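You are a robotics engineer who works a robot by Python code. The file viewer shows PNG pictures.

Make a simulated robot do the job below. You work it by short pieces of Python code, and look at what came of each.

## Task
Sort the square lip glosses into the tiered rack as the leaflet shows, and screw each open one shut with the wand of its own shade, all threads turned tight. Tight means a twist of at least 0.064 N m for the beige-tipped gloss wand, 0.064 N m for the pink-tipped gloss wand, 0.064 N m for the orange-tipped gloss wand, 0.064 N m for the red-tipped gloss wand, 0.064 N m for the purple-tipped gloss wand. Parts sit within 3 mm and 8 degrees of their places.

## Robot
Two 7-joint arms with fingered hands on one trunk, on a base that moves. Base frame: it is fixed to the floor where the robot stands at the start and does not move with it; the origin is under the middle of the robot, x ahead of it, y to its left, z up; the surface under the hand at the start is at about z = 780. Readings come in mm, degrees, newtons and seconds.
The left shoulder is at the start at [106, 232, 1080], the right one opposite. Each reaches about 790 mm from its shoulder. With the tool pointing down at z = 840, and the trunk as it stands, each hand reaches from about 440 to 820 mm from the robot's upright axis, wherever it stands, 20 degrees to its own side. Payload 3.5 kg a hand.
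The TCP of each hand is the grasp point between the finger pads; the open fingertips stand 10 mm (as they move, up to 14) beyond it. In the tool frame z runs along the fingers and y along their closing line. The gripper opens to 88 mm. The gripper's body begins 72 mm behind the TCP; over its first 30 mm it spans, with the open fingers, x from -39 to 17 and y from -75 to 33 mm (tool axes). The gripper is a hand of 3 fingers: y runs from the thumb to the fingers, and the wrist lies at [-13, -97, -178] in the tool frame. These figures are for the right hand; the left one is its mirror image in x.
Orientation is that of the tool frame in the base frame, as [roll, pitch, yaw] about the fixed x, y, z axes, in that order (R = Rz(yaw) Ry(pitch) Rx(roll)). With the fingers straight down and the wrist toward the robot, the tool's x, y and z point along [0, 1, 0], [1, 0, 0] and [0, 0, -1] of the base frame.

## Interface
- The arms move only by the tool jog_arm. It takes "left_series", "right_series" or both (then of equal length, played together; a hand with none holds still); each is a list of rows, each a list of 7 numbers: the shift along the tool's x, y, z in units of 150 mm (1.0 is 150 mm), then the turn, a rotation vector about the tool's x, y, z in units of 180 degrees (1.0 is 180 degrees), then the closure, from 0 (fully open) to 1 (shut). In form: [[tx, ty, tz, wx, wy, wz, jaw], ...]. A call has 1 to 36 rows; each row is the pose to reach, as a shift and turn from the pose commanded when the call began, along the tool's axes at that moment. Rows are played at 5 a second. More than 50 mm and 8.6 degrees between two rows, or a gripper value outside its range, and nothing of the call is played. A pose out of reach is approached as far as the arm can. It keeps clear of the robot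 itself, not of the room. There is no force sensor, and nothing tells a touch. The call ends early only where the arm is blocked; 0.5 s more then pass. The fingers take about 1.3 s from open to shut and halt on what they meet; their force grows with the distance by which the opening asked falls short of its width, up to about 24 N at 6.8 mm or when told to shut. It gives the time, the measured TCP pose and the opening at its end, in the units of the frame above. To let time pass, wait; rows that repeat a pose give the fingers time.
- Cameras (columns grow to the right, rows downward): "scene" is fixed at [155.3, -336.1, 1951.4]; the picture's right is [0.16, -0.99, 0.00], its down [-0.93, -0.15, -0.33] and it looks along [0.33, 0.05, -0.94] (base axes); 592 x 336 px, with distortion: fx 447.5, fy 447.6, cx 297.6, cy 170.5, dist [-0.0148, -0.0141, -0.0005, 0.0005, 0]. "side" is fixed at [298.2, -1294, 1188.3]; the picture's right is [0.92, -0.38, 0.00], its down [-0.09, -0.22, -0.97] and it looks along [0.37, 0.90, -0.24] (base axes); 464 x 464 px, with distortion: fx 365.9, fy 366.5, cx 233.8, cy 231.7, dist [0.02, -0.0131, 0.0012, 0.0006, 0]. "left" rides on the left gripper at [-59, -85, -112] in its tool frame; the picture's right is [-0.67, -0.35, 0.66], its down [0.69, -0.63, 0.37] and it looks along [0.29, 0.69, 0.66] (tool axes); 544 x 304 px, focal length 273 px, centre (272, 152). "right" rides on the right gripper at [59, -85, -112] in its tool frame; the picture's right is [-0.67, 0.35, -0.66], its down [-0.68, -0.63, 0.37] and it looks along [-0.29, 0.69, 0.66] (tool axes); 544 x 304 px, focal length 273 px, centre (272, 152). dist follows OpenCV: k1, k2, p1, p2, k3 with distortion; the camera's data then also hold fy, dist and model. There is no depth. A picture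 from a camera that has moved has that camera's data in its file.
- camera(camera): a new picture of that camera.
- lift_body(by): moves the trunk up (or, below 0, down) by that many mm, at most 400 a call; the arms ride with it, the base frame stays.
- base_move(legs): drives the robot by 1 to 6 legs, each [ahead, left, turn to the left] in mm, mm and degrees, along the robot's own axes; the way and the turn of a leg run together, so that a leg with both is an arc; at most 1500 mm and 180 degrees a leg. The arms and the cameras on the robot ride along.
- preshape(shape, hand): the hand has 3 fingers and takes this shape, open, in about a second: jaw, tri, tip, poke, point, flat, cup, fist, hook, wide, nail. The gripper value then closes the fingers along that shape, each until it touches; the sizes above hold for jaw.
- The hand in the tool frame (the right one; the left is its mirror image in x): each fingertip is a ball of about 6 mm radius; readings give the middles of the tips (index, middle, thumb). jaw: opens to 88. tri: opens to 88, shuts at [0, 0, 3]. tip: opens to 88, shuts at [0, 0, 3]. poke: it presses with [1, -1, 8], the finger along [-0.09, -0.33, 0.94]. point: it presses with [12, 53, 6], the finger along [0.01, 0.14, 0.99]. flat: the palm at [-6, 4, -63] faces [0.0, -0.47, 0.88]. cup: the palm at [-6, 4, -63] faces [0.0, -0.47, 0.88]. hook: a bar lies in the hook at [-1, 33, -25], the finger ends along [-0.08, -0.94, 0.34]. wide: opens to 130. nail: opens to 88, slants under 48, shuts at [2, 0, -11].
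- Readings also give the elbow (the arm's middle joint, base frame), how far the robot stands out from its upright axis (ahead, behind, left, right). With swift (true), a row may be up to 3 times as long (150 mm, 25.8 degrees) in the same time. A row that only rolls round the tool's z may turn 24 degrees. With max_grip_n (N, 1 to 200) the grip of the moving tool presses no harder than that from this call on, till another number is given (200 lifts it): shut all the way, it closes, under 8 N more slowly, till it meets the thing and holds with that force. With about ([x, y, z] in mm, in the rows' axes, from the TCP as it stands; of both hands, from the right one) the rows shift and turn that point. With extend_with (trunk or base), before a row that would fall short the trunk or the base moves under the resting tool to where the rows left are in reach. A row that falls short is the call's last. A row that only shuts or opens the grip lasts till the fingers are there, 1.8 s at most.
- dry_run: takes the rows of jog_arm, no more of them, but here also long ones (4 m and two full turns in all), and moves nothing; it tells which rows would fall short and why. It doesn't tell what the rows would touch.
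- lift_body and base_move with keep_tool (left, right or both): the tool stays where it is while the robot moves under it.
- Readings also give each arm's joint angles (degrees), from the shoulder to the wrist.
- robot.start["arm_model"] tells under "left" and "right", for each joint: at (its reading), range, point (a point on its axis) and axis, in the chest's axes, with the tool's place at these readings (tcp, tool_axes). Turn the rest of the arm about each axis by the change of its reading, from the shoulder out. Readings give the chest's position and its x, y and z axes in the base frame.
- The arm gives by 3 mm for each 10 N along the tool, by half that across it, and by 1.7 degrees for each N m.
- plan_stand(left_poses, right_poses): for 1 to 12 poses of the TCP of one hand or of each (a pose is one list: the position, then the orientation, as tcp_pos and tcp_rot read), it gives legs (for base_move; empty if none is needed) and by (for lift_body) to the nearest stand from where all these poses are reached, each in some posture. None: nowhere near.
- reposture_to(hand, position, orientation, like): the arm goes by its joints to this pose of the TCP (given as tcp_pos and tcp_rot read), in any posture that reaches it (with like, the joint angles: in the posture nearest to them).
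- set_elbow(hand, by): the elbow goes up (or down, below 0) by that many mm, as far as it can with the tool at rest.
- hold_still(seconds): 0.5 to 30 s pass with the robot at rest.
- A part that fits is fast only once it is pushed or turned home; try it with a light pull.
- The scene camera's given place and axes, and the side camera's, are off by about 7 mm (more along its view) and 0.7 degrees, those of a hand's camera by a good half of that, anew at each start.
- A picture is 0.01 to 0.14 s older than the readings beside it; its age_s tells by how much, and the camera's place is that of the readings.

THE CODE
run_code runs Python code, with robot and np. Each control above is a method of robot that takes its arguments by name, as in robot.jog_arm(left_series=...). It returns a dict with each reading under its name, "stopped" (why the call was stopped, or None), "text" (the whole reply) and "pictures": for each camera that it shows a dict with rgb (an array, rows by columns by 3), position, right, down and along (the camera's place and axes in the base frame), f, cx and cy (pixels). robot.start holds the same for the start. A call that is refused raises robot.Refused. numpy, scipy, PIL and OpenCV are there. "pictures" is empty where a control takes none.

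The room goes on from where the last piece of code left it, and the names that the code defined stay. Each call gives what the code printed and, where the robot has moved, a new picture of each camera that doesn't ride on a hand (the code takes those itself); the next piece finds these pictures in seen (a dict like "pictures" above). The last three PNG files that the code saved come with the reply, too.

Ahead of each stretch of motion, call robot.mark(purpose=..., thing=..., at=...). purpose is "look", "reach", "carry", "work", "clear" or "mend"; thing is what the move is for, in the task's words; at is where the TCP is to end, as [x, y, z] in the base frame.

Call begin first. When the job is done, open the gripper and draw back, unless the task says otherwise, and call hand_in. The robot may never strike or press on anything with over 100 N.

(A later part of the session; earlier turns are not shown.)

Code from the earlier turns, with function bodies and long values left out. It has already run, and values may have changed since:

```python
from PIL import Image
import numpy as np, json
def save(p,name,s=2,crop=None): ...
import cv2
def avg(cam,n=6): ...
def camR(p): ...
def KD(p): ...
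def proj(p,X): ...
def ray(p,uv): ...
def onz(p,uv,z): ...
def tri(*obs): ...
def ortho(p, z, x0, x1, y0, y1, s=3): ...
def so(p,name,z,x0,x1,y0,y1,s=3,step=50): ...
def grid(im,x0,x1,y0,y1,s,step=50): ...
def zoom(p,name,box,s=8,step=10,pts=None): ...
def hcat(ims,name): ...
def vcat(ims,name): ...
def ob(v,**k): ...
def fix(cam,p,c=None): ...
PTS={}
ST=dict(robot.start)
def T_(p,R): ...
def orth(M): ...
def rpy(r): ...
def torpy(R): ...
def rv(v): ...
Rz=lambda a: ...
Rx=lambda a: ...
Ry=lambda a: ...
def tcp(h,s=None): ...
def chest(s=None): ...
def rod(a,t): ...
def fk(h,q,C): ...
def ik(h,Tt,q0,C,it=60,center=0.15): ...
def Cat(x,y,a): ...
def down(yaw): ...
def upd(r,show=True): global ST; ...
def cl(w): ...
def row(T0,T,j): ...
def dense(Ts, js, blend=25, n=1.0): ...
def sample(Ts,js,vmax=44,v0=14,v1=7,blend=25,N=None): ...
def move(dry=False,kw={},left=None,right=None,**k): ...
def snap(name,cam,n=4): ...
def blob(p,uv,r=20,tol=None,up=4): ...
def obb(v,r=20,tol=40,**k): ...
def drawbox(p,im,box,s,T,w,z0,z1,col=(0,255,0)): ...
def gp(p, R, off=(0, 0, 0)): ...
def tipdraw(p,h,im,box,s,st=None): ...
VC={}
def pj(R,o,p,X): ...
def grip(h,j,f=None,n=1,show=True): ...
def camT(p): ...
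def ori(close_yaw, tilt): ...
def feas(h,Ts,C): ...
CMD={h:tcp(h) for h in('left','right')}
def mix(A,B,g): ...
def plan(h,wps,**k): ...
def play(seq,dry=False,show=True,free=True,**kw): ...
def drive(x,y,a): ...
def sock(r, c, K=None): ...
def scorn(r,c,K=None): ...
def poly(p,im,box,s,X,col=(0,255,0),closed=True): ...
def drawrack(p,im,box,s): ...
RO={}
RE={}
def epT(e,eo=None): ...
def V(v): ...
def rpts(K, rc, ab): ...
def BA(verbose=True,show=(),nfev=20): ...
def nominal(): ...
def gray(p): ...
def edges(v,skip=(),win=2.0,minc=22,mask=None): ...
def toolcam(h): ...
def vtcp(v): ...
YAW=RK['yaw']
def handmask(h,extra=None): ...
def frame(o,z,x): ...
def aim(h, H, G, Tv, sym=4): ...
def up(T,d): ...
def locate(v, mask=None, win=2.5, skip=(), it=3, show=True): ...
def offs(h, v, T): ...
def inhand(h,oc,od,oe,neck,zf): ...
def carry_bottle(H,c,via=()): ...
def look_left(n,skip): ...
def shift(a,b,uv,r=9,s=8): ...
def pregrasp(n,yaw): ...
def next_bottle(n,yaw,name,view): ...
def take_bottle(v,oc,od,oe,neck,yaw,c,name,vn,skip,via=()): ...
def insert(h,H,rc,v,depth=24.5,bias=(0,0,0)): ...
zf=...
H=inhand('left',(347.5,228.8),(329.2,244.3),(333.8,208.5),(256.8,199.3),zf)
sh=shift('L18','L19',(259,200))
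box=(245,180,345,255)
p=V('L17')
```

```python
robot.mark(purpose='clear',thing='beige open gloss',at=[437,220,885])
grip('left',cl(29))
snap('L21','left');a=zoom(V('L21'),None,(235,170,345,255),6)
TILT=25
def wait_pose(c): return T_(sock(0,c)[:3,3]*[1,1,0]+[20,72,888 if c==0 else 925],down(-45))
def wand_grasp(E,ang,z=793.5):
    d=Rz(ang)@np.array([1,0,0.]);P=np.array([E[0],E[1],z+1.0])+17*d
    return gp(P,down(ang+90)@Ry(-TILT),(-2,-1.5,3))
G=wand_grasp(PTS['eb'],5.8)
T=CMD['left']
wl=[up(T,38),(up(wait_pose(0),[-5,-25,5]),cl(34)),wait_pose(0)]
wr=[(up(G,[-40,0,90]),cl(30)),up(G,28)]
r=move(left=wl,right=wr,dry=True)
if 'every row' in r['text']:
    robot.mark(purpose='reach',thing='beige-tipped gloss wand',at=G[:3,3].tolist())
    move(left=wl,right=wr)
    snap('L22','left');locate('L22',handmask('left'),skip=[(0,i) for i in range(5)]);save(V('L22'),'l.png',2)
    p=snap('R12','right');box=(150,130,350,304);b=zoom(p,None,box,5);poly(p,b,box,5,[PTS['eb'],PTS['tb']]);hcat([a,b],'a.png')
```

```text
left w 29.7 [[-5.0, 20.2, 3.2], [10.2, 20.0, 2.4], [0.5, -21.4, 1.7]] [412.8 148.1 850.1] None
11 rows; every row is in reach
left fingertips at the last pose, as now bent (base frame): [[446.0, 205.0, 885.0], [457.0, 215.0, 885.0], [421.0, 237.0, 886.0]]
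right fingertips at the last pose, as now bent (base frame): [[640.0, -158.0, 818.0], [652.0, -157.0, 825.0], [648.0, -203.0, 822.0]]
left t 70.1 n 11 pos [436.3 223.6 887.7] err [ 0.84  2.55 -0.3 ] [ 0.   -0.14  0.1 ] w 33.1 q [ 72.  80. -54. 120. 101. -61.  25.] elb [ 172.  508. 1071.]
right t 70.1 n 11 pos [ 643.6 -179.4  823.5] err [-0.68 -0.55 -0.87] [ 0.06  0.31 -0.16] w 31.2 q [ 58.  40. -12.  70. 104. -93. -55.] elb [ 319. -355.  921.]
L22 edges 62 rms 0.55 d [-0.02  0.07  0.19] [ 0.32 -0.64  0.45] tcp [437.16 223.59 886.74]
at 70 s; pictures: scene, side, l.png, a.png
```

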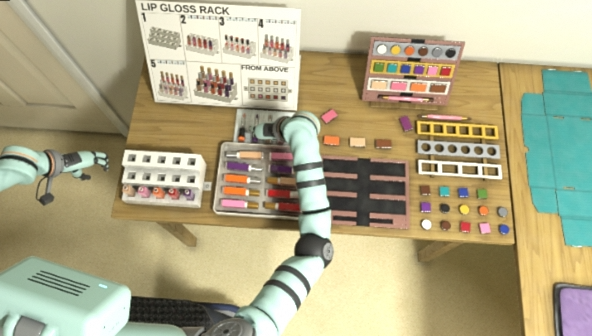

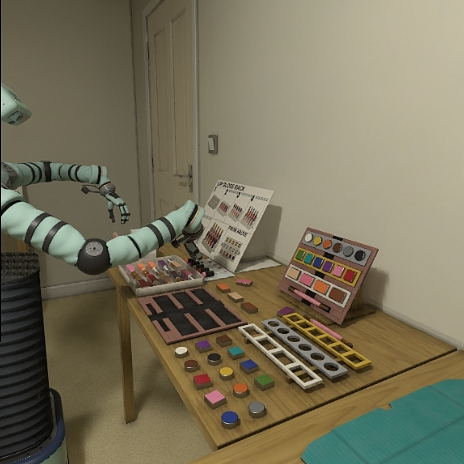

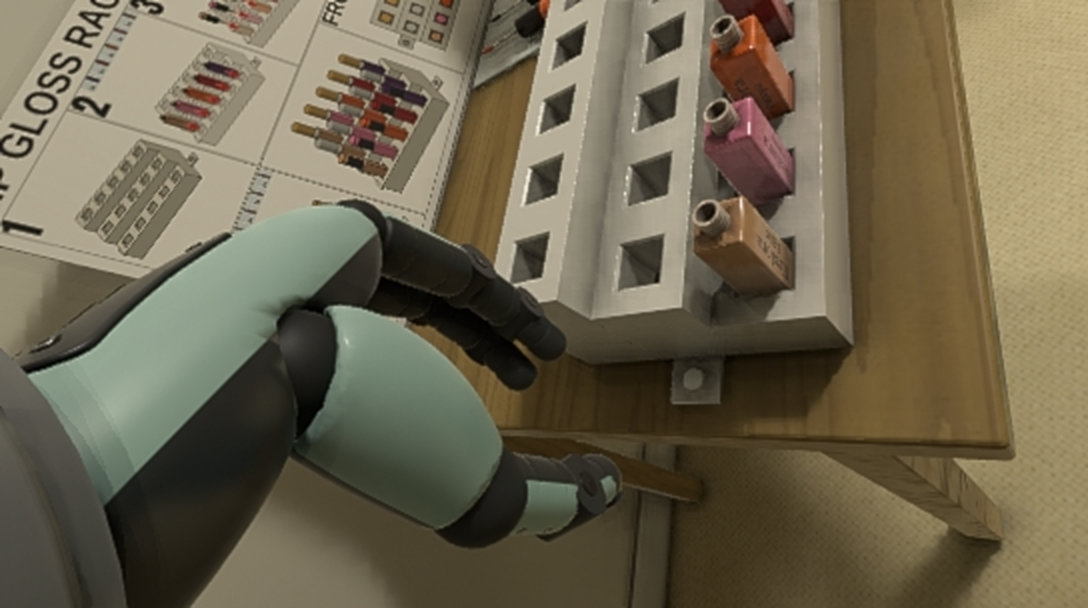

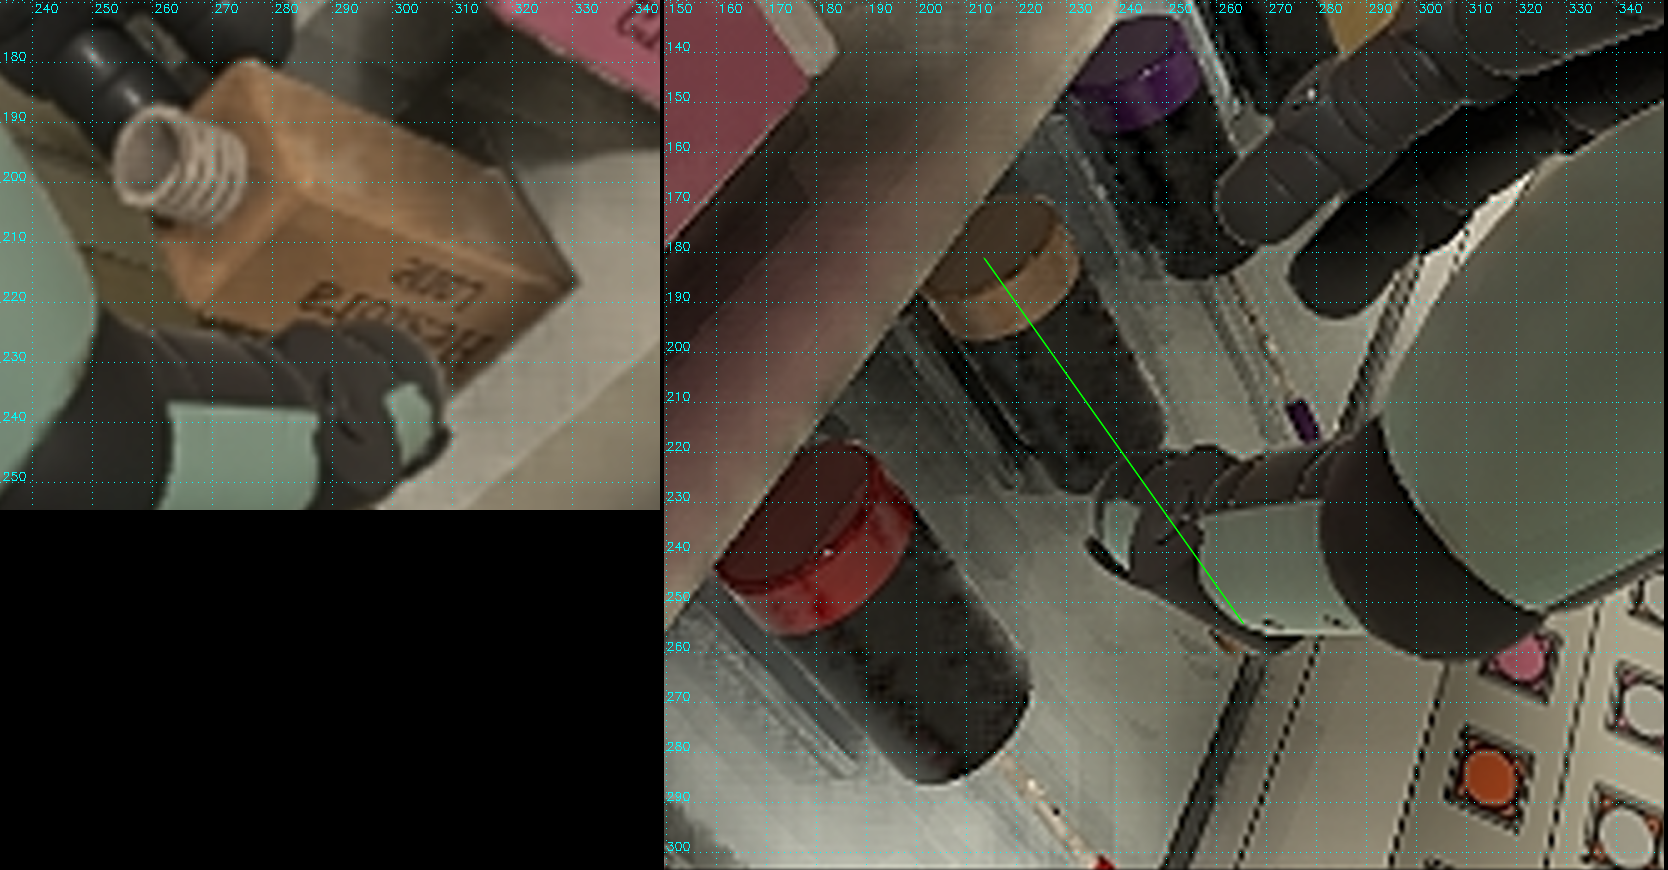

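```python
ob('R12',er=(176.3,232.7),tu=(277.3,213.6),f3=(314.8,285.2),f2=(321,261.5))
ob('L17',f1=(267.3,98.3),f2=(274.6,79.8),f3=(281,61.6),f4=(287.2,43.9),f5=(293.3,27.2))
BA(['L17','R12','L22'],show=['to','tu','tb','tr','tp','eo','eu','eb','er','mat_bl','f2'],nfev=8)
def circ(p,im,box,s,C,d,r,col=(0,255,0)):
    d=np.array(d,float)/np.linalg.norm(d);a=np.cross(d,[0.3,0.2,1]);a/=np.linalg.norm(a);b=np.cross(d,a);t=np.linspace(0,2*np.pi,40)[:,None]
    return poly(p,im,box,s,np.array(C)+r*(np.cos(t)*a+np.sin(t)*b),col)
def drawwand(p,im,box,s,E,d,r=9.1,Lc=37,L=84.5):
    d=np.array(d,float)/np.linalg.norm(d);E=np.array(E,float)
    circ(p,im,box,s,E,d,r);circ(p,im,box,s,E+Lc*d,d,r);circ(p,im,box,s,E+L*d,d,1);poly(p,im,box,s,[E+Lc*d,E+(L-14)*d],(255,0,255));return im
p=V('R12');box=(150,130,300,304);b=zoom(p,None,box,6,0)
for n in 'ubr': drawwand(p,b,box,6,PTS['e'+n],PTS['t'+n]-PTS['e'+n])
p=V('L17');box=(300,0,440,160);c=zoom(p,None,box,6,0)
for n in 'oubr': drawwand(p,c,box,6,PTS['e'+n],PTS['t'+n]-PTS['e'+n])
hcat([b,c],'a.png')
```

```text
L17 d [-0.07  0.06 -0.07] [0.1 0.1 0.4] rms 0.21 []
L22 d [-0.06  0.04  0.17] [ 0.3 -0.5  0.4] edge 62 0.5
R12 d [-0.05  0.11 -0.05] [ 0.4  0.4 -0.1] rms 0.38 []
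left [-0.15 -0.36  0.02] [ 2.18 -1.07 -2.21]
right [0.27 0.27 0.03] [-0.96  2.   -3.98]
{'x': 465.3, 'y': 73.87, 'yaw': 5.5, 'py': 40.08, 'px': 42.04, 'z0': 813.33, 'dz': 22.13, 'w': 20.44} {0: array([-1.91,  0.31, -0.06]), 1: array([-1.08, -0.95,  0.06])}
to [699.86 -97.69 794.94]
tu [ 703.92 -135.48  793.97]
tb [ 707.16 -172.54  795.32]
tr [ 710.75 -210.64  794.99]
tp [ 714.34 -248.78  794.06]
eo [ 622.82 -105.11  792.85]
eu [ 626.27 -142.59  792.18]
eb [ 630.66 -181.62  791.36]
er [ 634.36 -218.89  792.92]
mat_bl [723.32 -71.77 783.71]
f2 [ 755.57 -138.    820.67]
at 70 s; pictures: a.png
```

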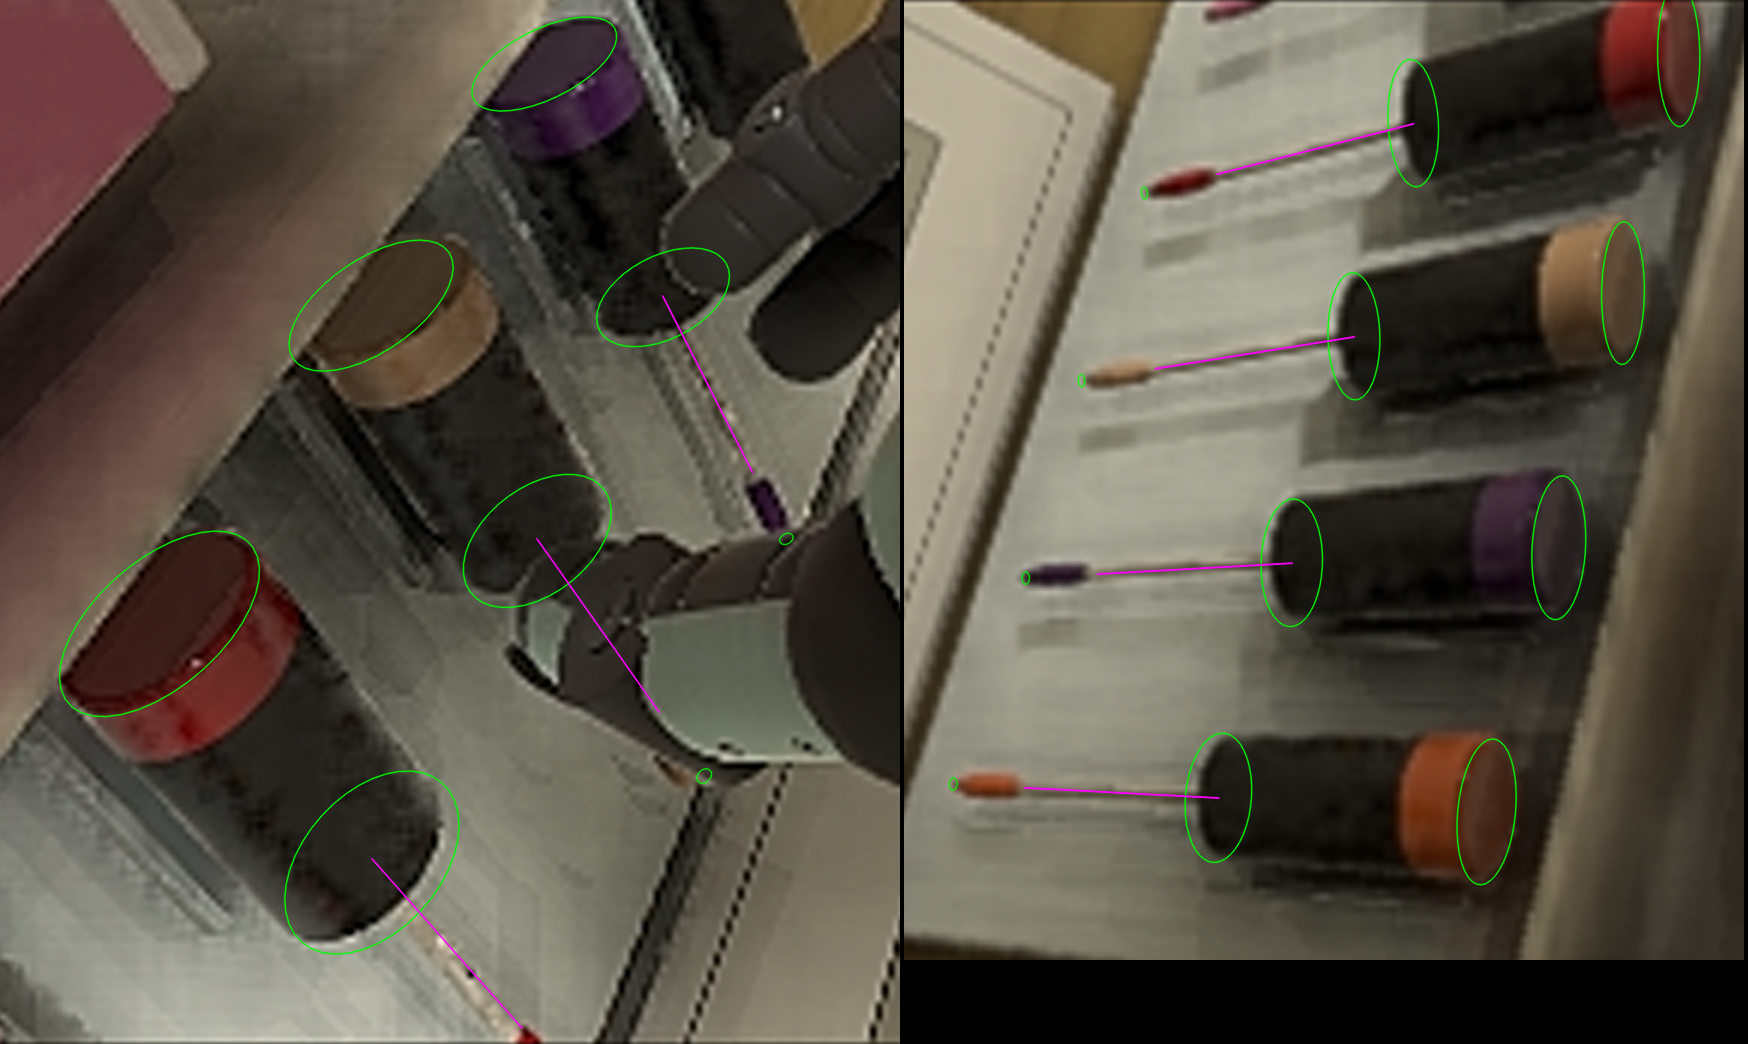

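```python
WE={'orange':(622.8,-105.1),'purple':(626.5,-142.8),'beige':(630.5,-180.9),'red':(634.3,-218.8),'pink':(638,-256.6)}
G=offs('right','R12',wand_grasp(WE['beige'],5.5,793.2))
move(right=[up(G,14),G],blend=5,vmax=20)
snap('R13a','right')
grip('right',1.0,6)
snap('R13','right')
box=(190,140,300,290);ims=[]
for v in('R13a','R13'):
    p=V(v);b=zoom(p,None,box,7);drawwand(p,b,box,7,[*WE['beige'],793.2],Rz(5.5)[:,0],8.9,35,84);tipdraw(p,'right',b,box,7);ims.append(b)
hcat(ims,'a.png')
```

```text
right t 71.1 n 3 pos [ 644.  -176.6  799.4] err [ 0.17 -0.92  2.22] [ 0.17 -0.4  -0.08] w 30.8 q [ 56.  38. -12.  69. 101. -90. -59.] elb [ 315. -351.  910.]
right w 12.5 [[5.4, 11.1, 3.7], [-9.0, 10.7, 3.9], [0.3, -16.1, 1.9]] [ 643.2 -176.7  797.7] None
at 73 s; pictures: scene, side, a.png
```

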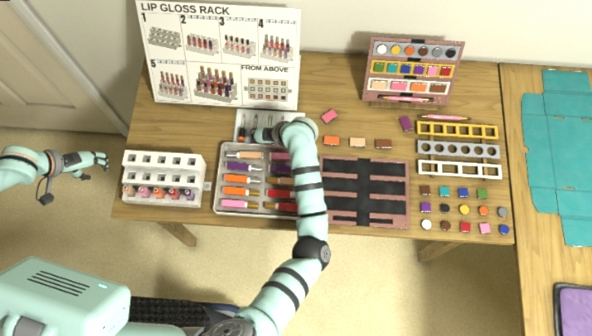

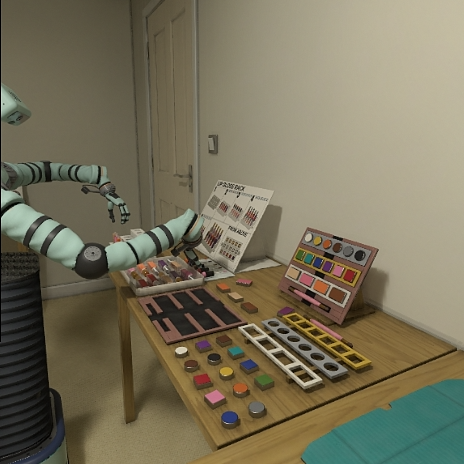

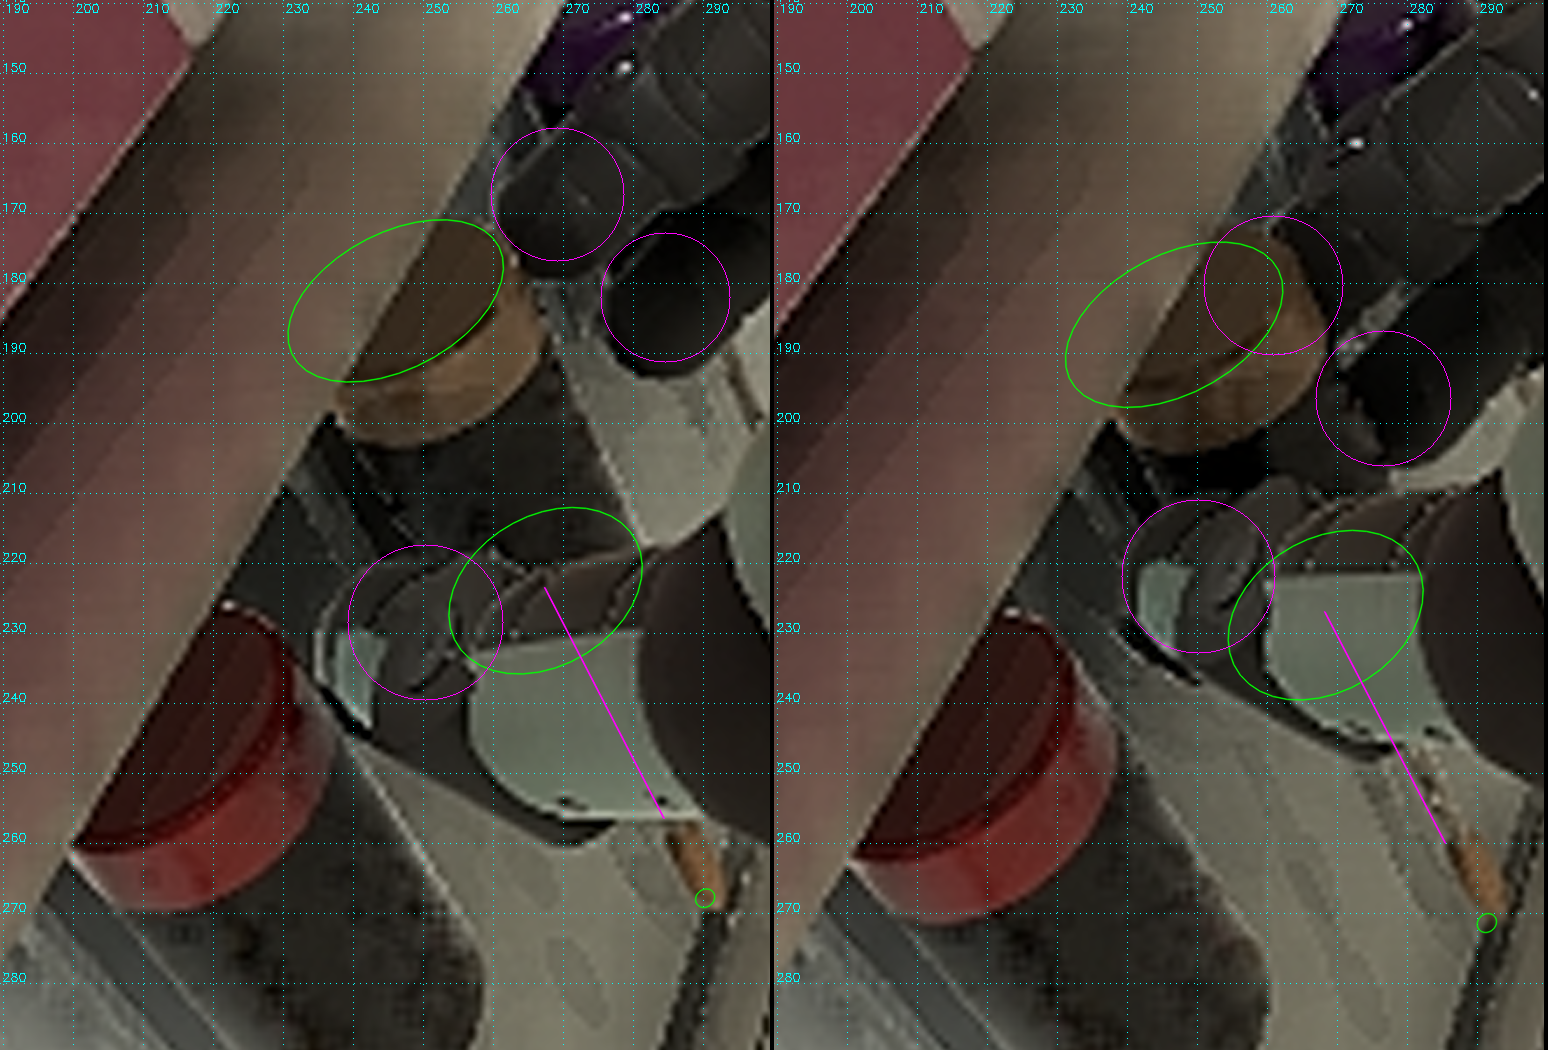

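```python
def wand_frame(tip,d): return frame(tip,-np.array(d),[0,1,0])   # origin at tip, z toward the cap
Ti=np.linalg.inv(vtcp('R13'));tc=toolcam('right')
d=Ti[:3,:3]@Rz(5.5)[:,0];E=(Ti@np.array([*WE['beige'],793.2,1]))[:3];print(E,d,E+84*d,proj(tc,E+84*d))
HW=wand_frame(E+84*d,d)
def wand_target(HW,N,dz):
    return T_(np.array(N,float)+[0,0,dz],Rz(YAW))@np.linalg.inv(HW)
NK=onz(V('L22'),(353.4,106.2),861.2);print(NK,sock(0,0)[:3,3])
G=wand_target(HW,NK,9);T=CMD['right']
def wand_path(T,G):
    M1=mix(T,G,.25);M1[:3,3]=[T[0,3]-35,T[1,3]+25,925]
    M2=mix(T,G,.9);M2[:3,3]=[G[0,3]+15,G[1,3]-40,G[2,3]+32]
    return [up(T,55),M1,M2,up(G,22),G]
w=wand_path(T,G)
def simulate(h,seq,step=2):
    q=np.array(ST[h+'_joint angles']);C=chest()
    for T,j in seq[::step]+[seq[-1]]:
        q,e,P=ik(h,T,q,C,it=20,center=.05);print(T[:3,3].round(),q.round(),round(e,1),'elb',P[3].round(),'wr',P[5].round())
simulate('right',plan('right',w),4)
r=move(right=w,dry=True)
```

```text
[14.71 -3.51 -2.41] [-0.9  -0.    0.43] [-61.3   -3.87  33.34] [[291.34 271.36]]
[415.25 152.72 861.2 ] [415.76 149.64 813.33]
[ 644. -176.  817.] [ 58.  39. -12.  69. 102. -92. -57.] 0.0 elb [ 319. -348.  917.] wr [ 590. -279.  983.]
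[ 616. -156.  909.] [ 62.  44. -11.  76. 113. -96. -24.] 0.0 elb [ 327. -366.  948.] wr [ 577. -282. 1063.]
[554. -69. 940.] [ 57.  43. -14.  96. 107. -83.  15.] 0.0 elb [ 314. -369.  926.] wr [ 518. -224. 1066.]
[485.  34. 958.] [ 54.  37. -21. 114.  82. -72.  63.] 0.0 elb [ 307. -341.  894.] wr [ 435. -139. 1053.]
[428. 126. 968.] [ 52.  18. -29. 123.  53. -81. 107.] 0.0 elb [ 288. -253.  844.] wr [ 353.  -49. 1036.]
[419. 149. 940.] [ 46.  11. -32. 121.  43. -79. 109.] 0.0 elb [ 255. -228.  817.] wr [ 338.  -26. 1004.]
20 rows; every row is in reach
right fingertips at the last pose, as now bent (base frame): [[430.0, 155.0, 941.0], [431.0, 148.0, 929.0], [403.0, 149.0, 938.0]]
at 73 s; pictures: scene, side
```

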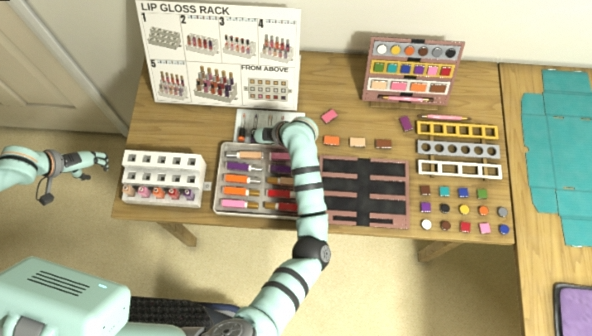

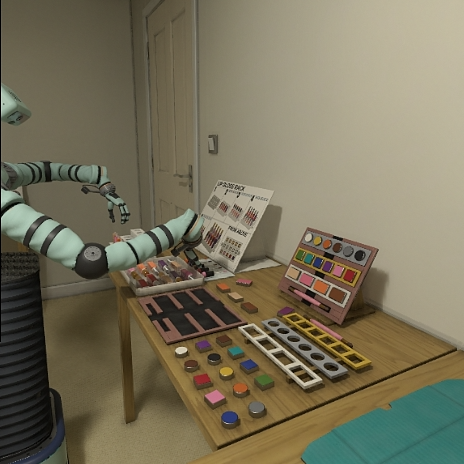

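```python
robot.mark(purpose='carry',thing='beige-tipped gloss wand',at=up(G,-55)[:3,3].tolist())
move(right=w)
FR=[(0,i) for i in range(5)]
def wmask():
    m=np.zeros((304,544),np.uint8)
    cv2.fillPoly(m,[np.array([(225,170),(285,138),(350,90),(544,150),(544,304),(330,304),(330,258),(275,252),(235,238)],np.int32)],1);return m.astype(bool)
def look_wand(n,N,HW,r=26,s=14):
    snap('R'+n,'right');locate('R'+n,wmask(),skip=FR);snap('L'+n,'left');locate('L'+n,handmask('left'),skip=FR)
    T=vtcp('R'+n)@HW;ims=[]
    for v in('R'+n,'L'+n):
        p=V(v);c=proj(p,np.array(N)+[0,0,9])[0];box=(c[0]-r,c[1]-r,c[0]+r,c[1]+r);ims.append(zoom(p,None,box,s,pts=proj(p,[T[:3,3],N])))
    hcat(ims,'a.png');print(ST['right_fingertips'])
look_wand('30',NK,HW)
hcat([zoom(V('R30'),None,(0,0,544,304),1.6,0),zoom(V('L30'),None,(0,0,544,304),1.6,0)],'b.png')
```

```text
right t 77.0 n 20 pos [419.3 146.4 941.2] err [ 0.12 -2.58  1.32] [-0.   -0.09  0.31] w 10.4 q [ 47.  12. -33. 122.  43. -79. 111.] elb [ 262. -235.  816.]
few edges 0
L30 edges 36 rms 0.52 d [-0.09 -0.08  0.05] [-0.29  0.52 -0.11] tcp [437.11 223.74 886.01]
[[5.4, 11.1, 3.7], [-9.3, 10.2, 2.7], [0.4, -15.8, 2.6]]
at 77 s; pictures: scene, side, a.png, b.png
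```

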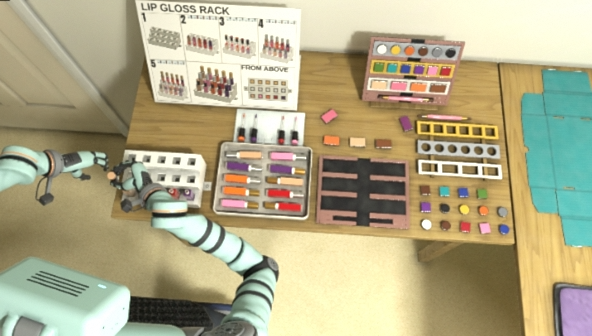

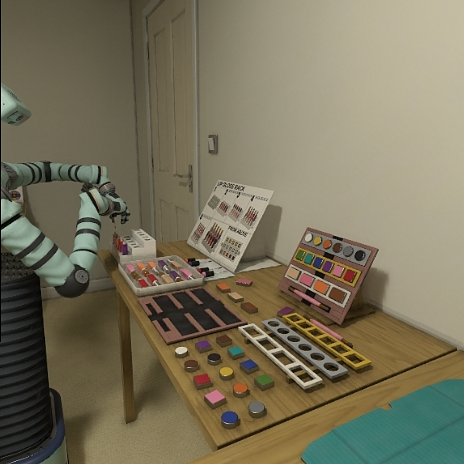

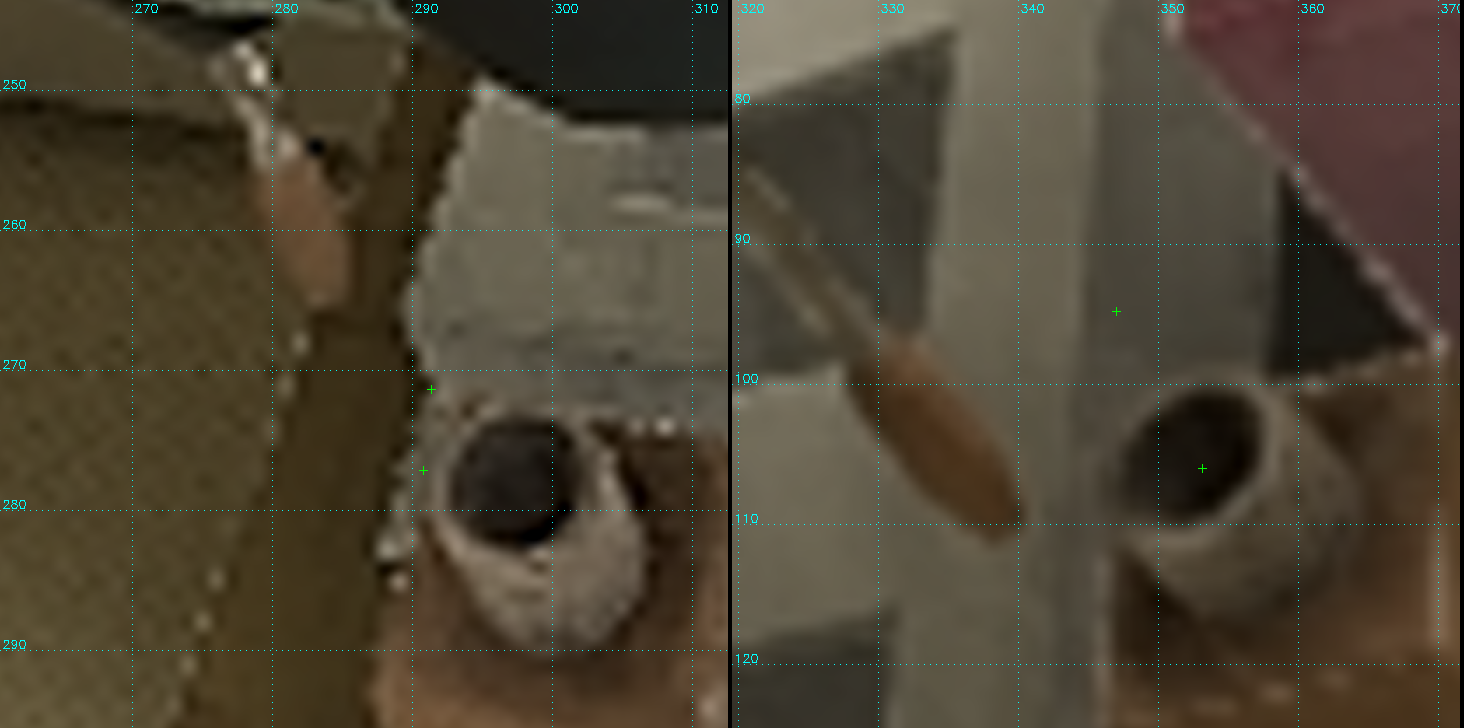

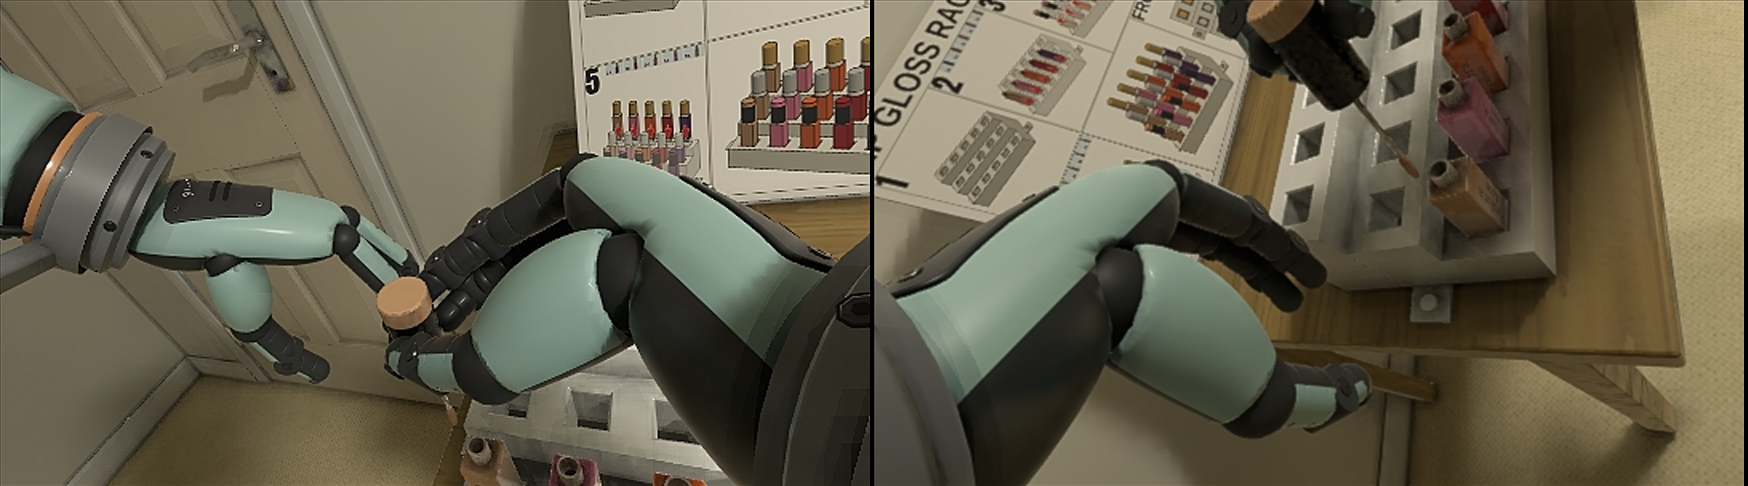

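```python
box=(225,160,450,304);a=drawrack(V('R30'),zoom(V('R30'),None,box,4.5),box,4.5)
box=(230,0,390,125);hcat([a,zoom(V('L30'),None,box,5)],'a.png')
print(tri((V('R30'),(297.2,277.8)),(V('L30'),(352.6,105.2))),tri((V('R30'),(284.3,265.3)),(V('L30'),(339.7,110.8))))
print(tri((V('L21'),(259,196)),(V('L30'),(352.6,105.2))))
```

```text
(array([417.83, 149.71, 857.54]), [0.1, 0.1]) (array([420.14, 158.36, 866.95]), [0.4, 0.4])
(array([415.64, 151.98, 860.88]), [0.2, 0.2])
at 77 s; pictures: a.png
```

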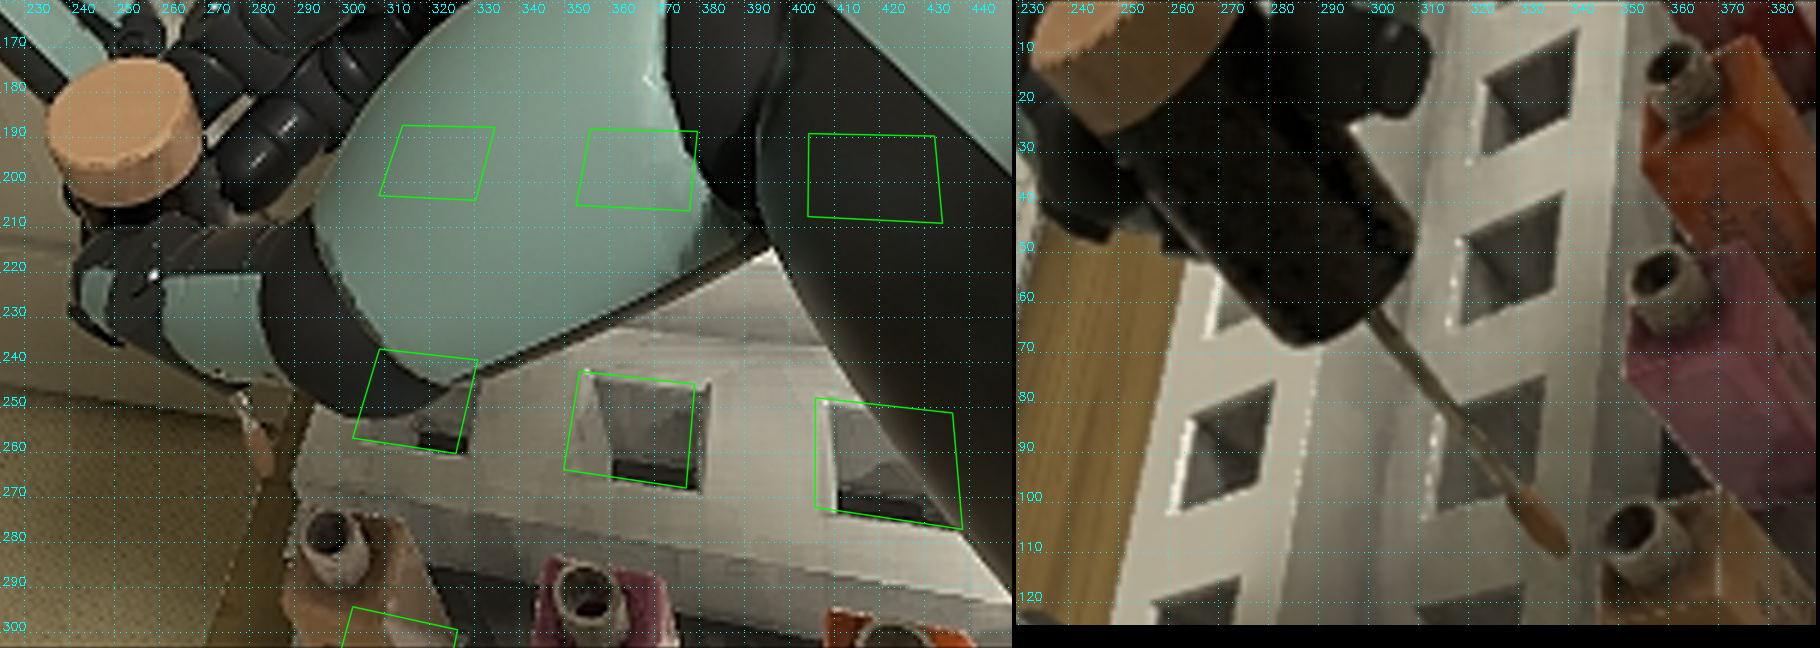

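```python
RO['R30']=[(1,1,1,(382.5,244.7)),(1,1,2,(380,269)),(1,1,0,(355,242)),(1,0,2,(328.3,260.5)),(1,2,0,(408,248.7)),(1,2,3,(408,273.5))]
ob('R30',N0=(297.2,277.8),N1=(355.2,291));ob('L30',N0=(352.6,105.2),N1=(357.6,54.3),N2=(359.7,12));ob('L21',N0=(259,196));RE.pop('L30',None);RO['L30']=[];locate('L30',handmask('left'),skip=FR+[(1,0),(2,1),(2,2),(2,3)])
BA(['R30','L30','L21'],show=['N0','N1'],nfev=8)
def plane(p,a,b):
    n=np.cross(ray(p,a)[1],ray(p,b)[1]);return n/np.linalg.norm(n)
def wand_meas(n,rt,rn,rc,lt,ln,ls):
    R,L=V('R'+n),V('L'+n)
    N,e1=tri((R,rn),(L,ln));Tp,e2=tri((R,rt),(L,lt))
    d=np.cross(plane(R,rc,rt),plane(L,ls,lt));d/=np.linalg.norm(d);d*=-np.sign(d[2])
    Ti=np.linalg.inv(vtcp('R'+n));H=wand_frame((Ti@np.append(Tp,1))[:3],Ti[:3,:3]@d)
    print('neck',N,e1,'tip-neck',Tp-N,e2,'dir',np.degrees(d[:2]),'tip in hand',H[:3,3],'top px',proj(R,Tp-84*d),'top in hand',H[:3,3]+84*H[:3,2])
    return N,H
NK,HW=wand_meas('30',(284.3,265.3),(297.2,277.8),(249.5,185),(339.7,110.8),(352.6,105.2),(300.3,62.5))
def wand_aim(n,N,H,dz): return offs('right','R'+n,wand_target(H,N,dz))
G=wand_aim('30',NK,HW,3.5);print(G[:3,3],CMD['right'][:3,3],torpy(G[:3,:3]))
```

```text
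L30 edges 25 rms 0.54 d [-0.1  -0.05  0.03] [-0.29  0.55 -0.05] tcp [437.1  223.75 885.91]
L21 d [ 0.09  0.1  -0.01] [ 0.9 -0.8  0.1] rms 0.17 []
R30 d [ 0.   -0.14  0.03] [-0.9 -0.1  0.1] rms 0.19 [] corn 0.54
L30 d [-0.07 -0.06  0.06] [-0.4  0.5 -0.3] rms 0.04 [] edge 25 0.52
left [-0.17 -0.41  0.04] [ 2.57 -1.17 -2.4 ]
right [0.26 0.27 0.02] [-1.25  1.94 -4.07]
{'x': 465.06, 'y': 73.6, 'yaw': 5.51, 'py': 40.05, 'px': 42.01, 'z0': 813.33, 'dz': 22.14, 'w': 20.45} {0: array([-1.98,  0.19, -0.06]), 1: array([-1.01, -1.09,  0.07])}
N0 [416.46 150.77 859.41]
N1 [419.51 109.51 858.73]
neck [416.63 150.61 859.15] [0.0, 0.0] tip-neck [2.27 8.59 9.36] [0.2, 0.2] dir [1.72 6.07] tip in hand [-59.66   0.83  41.44] top px [[250.42 186.58]] top in hand [12.38 -1.97 -1.67]
[419.09 147.39 935.23] [419.21 148.34 940.21] [-176.12  -58.86   91.7 ]
at 77 s; pictures: none, as the robot has not moved
```

```python
move(right=[G],kw=dict(free=False))
def look_wand(n,N,HW,r=18,s=15):
    snap('R'+n,'right');snap('L'+n,'left')
    VC['R'+n]=VC.get(LASTW['R'],np.zeros(6)).copy();VC['L'+n]=VC.get(LASTW['L'],np.zeros(6)).copy()
    T=vtcp('R'+n)@HW;ims=[];im2=[]
    for v in('R'+n,'L'+n):
        p=V(v);c=proj(p,np.array(N)+[0,0,6])[0];box=(c[0]-r,c[1]-r,c[0]+r,c[1]+r);ims.append(zoom(p,None,box,s,pts=proj(p,[T[:3,3],N])))
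    p=V('R'+n);im2.append(zoom(p,None,(226,163,276,213),540/50,pts=proj(p,[T[:3,3]+84*T[:3,2]])))
    p=V('L'+n);c=proj(p,T[:3,3]+38*T[:3,2])[0];im2.append(zoom(p,None,(c[0]-25,c[1]-25,c[0]+25,c[1]+25),540/50,pts=[c]))
    vcat([hcat(ims,None),hcat(im2,None)],'a.png');print(ST['right_fingertips'])
LASTW={'R':'R30','L':'L30'}
look_wand('31',NK,HW)
```

```text
right t 78.1 n 3 pos [420.2 146.5 932.8] err [ 1.11 -0.89 -2.43] [-0.25 -0.05 -0.17] w 10.4 q [ 50.  12. -33. 121.  48. -89. 115.] elb [ 274. -225.  830.]
[[5.4, 11.1, 3.7], [-9.3, 10.2, 2.7], [0.4, -15.8, 2.6]]
at 78 s; pictures: scene, side, a.png
```

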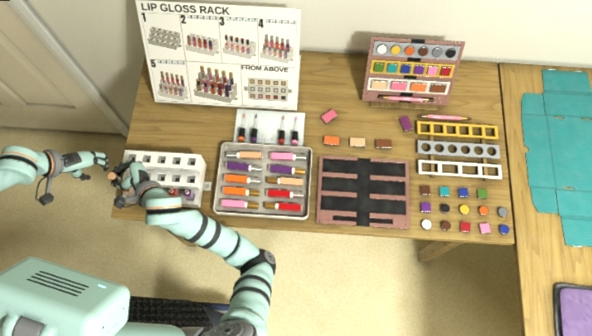

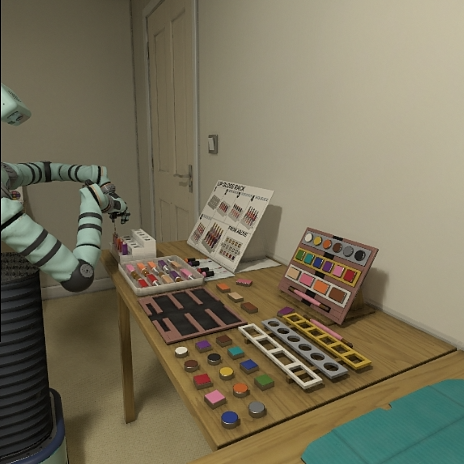

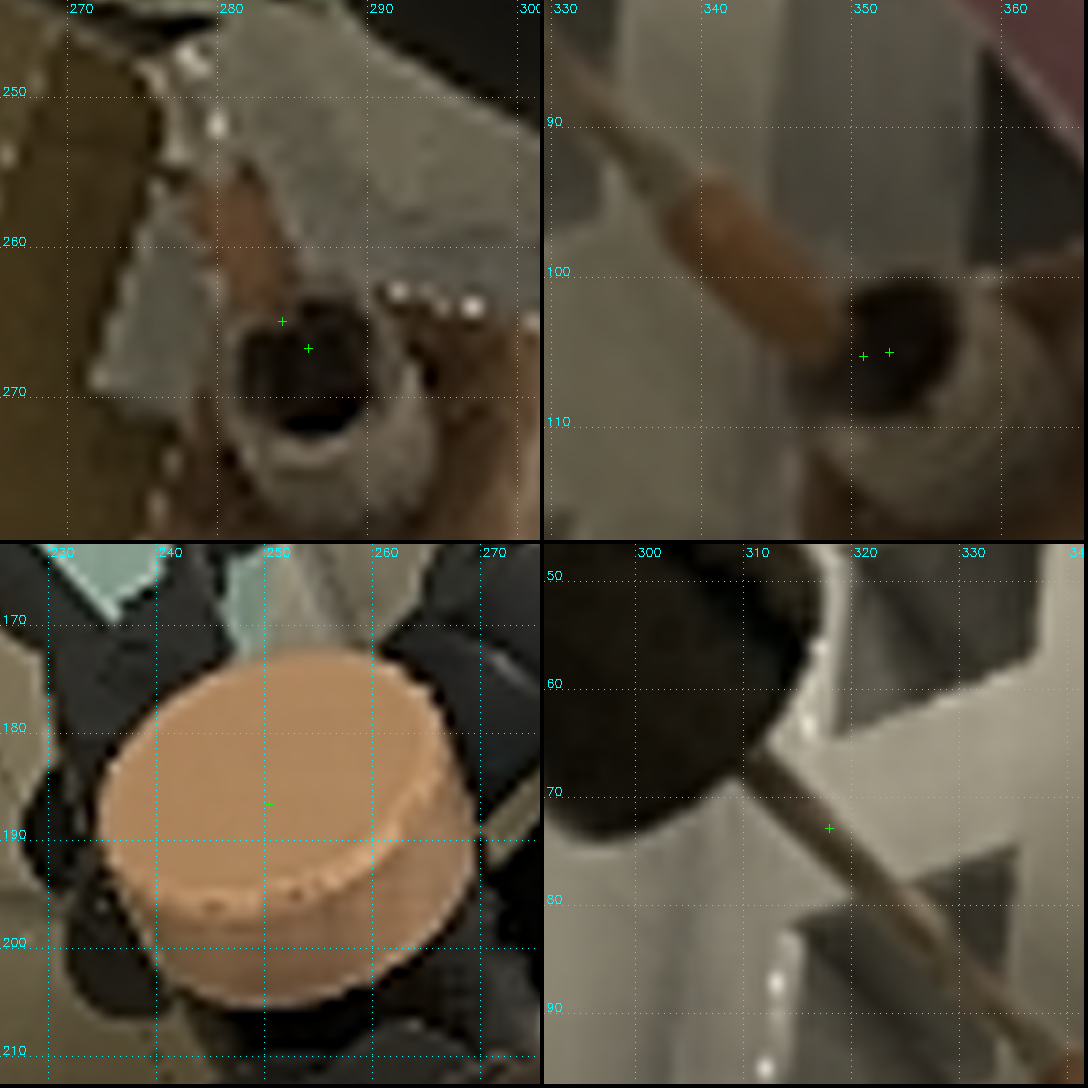

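```python
NK,HW=wand_meas('31',(283.7,264.7),(286,267.7),(250.3,184.7),(348.8,105),(352.6,105),(310.5,67))
G=wand_aim('31',NK,HW,2);print(G[:3,3]-CMD['right'][:3,3])
move(right=[G,up(G,-22)],vmax=6,v0=2,v1=3,blend=1,kw=dict(free=False))
def look_in(n,N,HW,r=45,s=8):
    snap('R'+n,'right');snap('L'+n,'left')
    VC['R'+n]=VC.get(LASTW['R'],np.zeros(6)).copy();VC['L'+n]=VC.get(LASTW['L'],np.zeros(6)).copy()
    T=vtcp('R'+n)@HW;ims=[]
    for v in('R'+n,'L'+n):
        p=V(v);c=proj(p,np.array(N)+[0,0,12])[0];box=(c[0]-r,c[1]-r,c[0]+r,c[1]+r);ims.append(zoom(p,None,box,s,pts=proj(p,[N,T[:3,3]+49*T[:3,2],T[:3,3]+84*T[:3,2]])))
    hcat(ims,'a.png');print('tip-neck',T[:3,3]-N,ST['right_fingertips'])
look_in('32',NK,HW)
```

```text
neck [416.32 150.53 858.97] [0.3, 0.3] tip-neck [0.65 1.43 2.91] [0.6, 0.6] dir [-0.27  0.26] tip in hand [-58.63   1.01  41.14] top px [[250.95 184.95]] top in hand [12.99 -1.69 -2.66]
[-0.97 -1.09 -0.88]
right t 80.0 n 5 pos [418.6 148.2 909.2] err [ 0.48  1.9  -3.15] [-0.09  0.27 -0.22] w 10.4 q [ 47.  12. -35. 120.  44. -84. 112.] elb [ 263. -230.  820.]
tip-neck [  0.95   3.15 -21.13] [[5.4, 11.1, 3.7], [-9.3, 10.2, 2.7], [0.4, -15.8, 2.6]]
at 80 s; pictures: scene, side, a.png
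```

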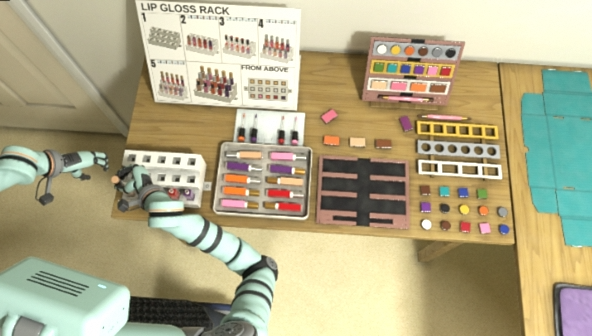

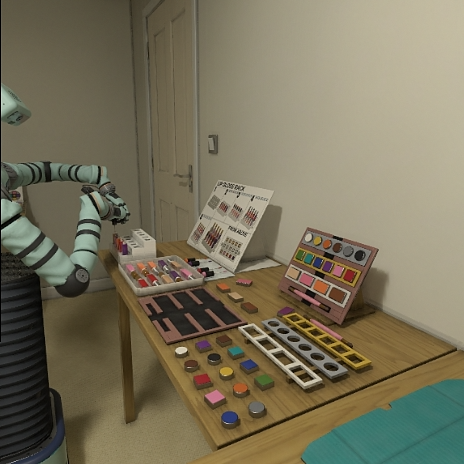

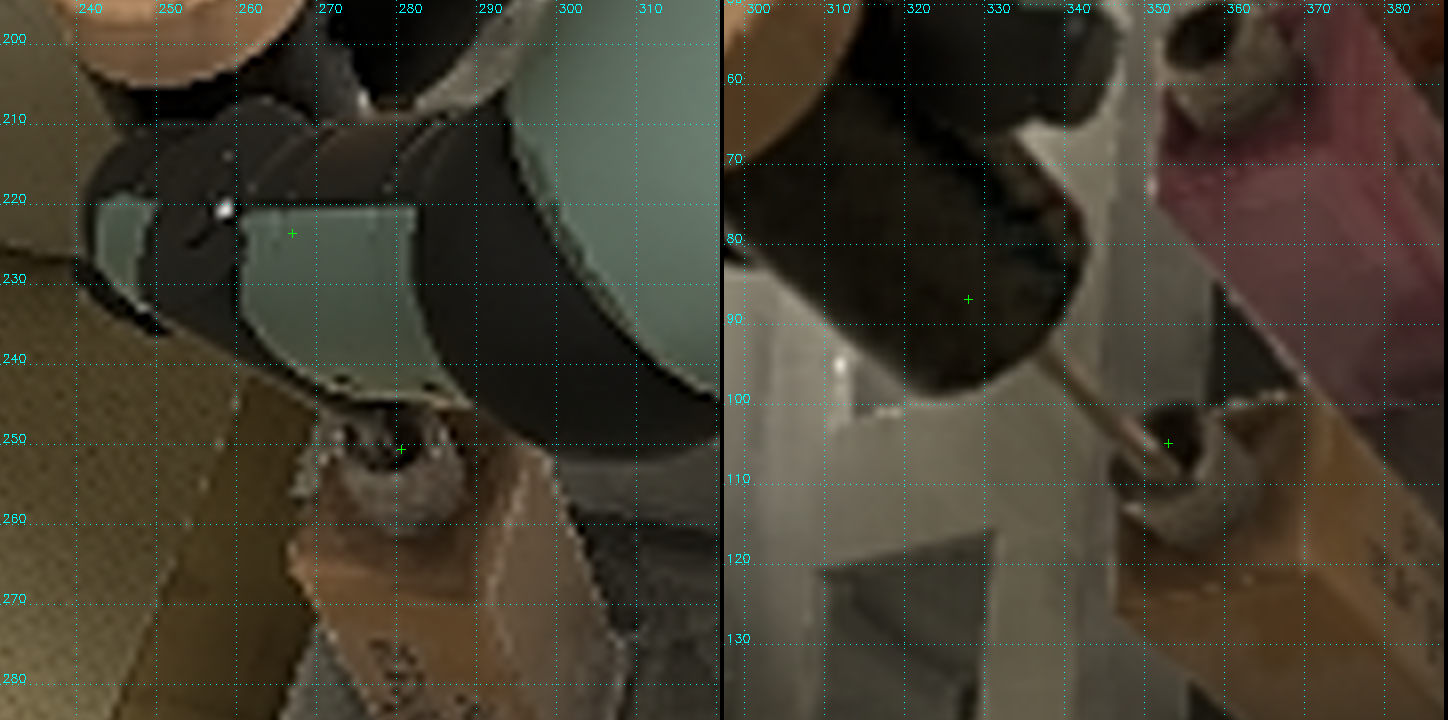

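```python
G=up(CMD['right'],[-0.3,-1.2,-29])
move(right=[G],vmax=8,v0=3,v1=2,kw=dict(free=False))
look_in('33',NK,HW)
p=V('L33');box=(290,60,390,150);b=zoom(p,None,box,9,0);T=vtcp('R33')@HW;drawwand(p,b,box,9,T[:3,3]+84*T[:3,2],-T[:3,2],8.8,35,84);Image.fromarray(np.clip(b.astype(float)*1.8,0,255).astype(np.uint8)).save('b.png')
```

```text
right t 81.3 n 5 pos [418.3 145.8 881.1] err [ 0.48  0.7  -2.25] [ 0.11  0.28 -0.22] w 10.4 q [ 43.  13. -36. 119.  40. -78. 109.] elb [ 246. -245.  808.]
tip-neck [ -0.25   1.3  -49.09] [[5.4, 11.1, 3.7], [-9.3, 10.2, 2.7], [0.4, -15.8, 2.6]]
at 81 s; pictures: scene, side, a.png, b.png
```

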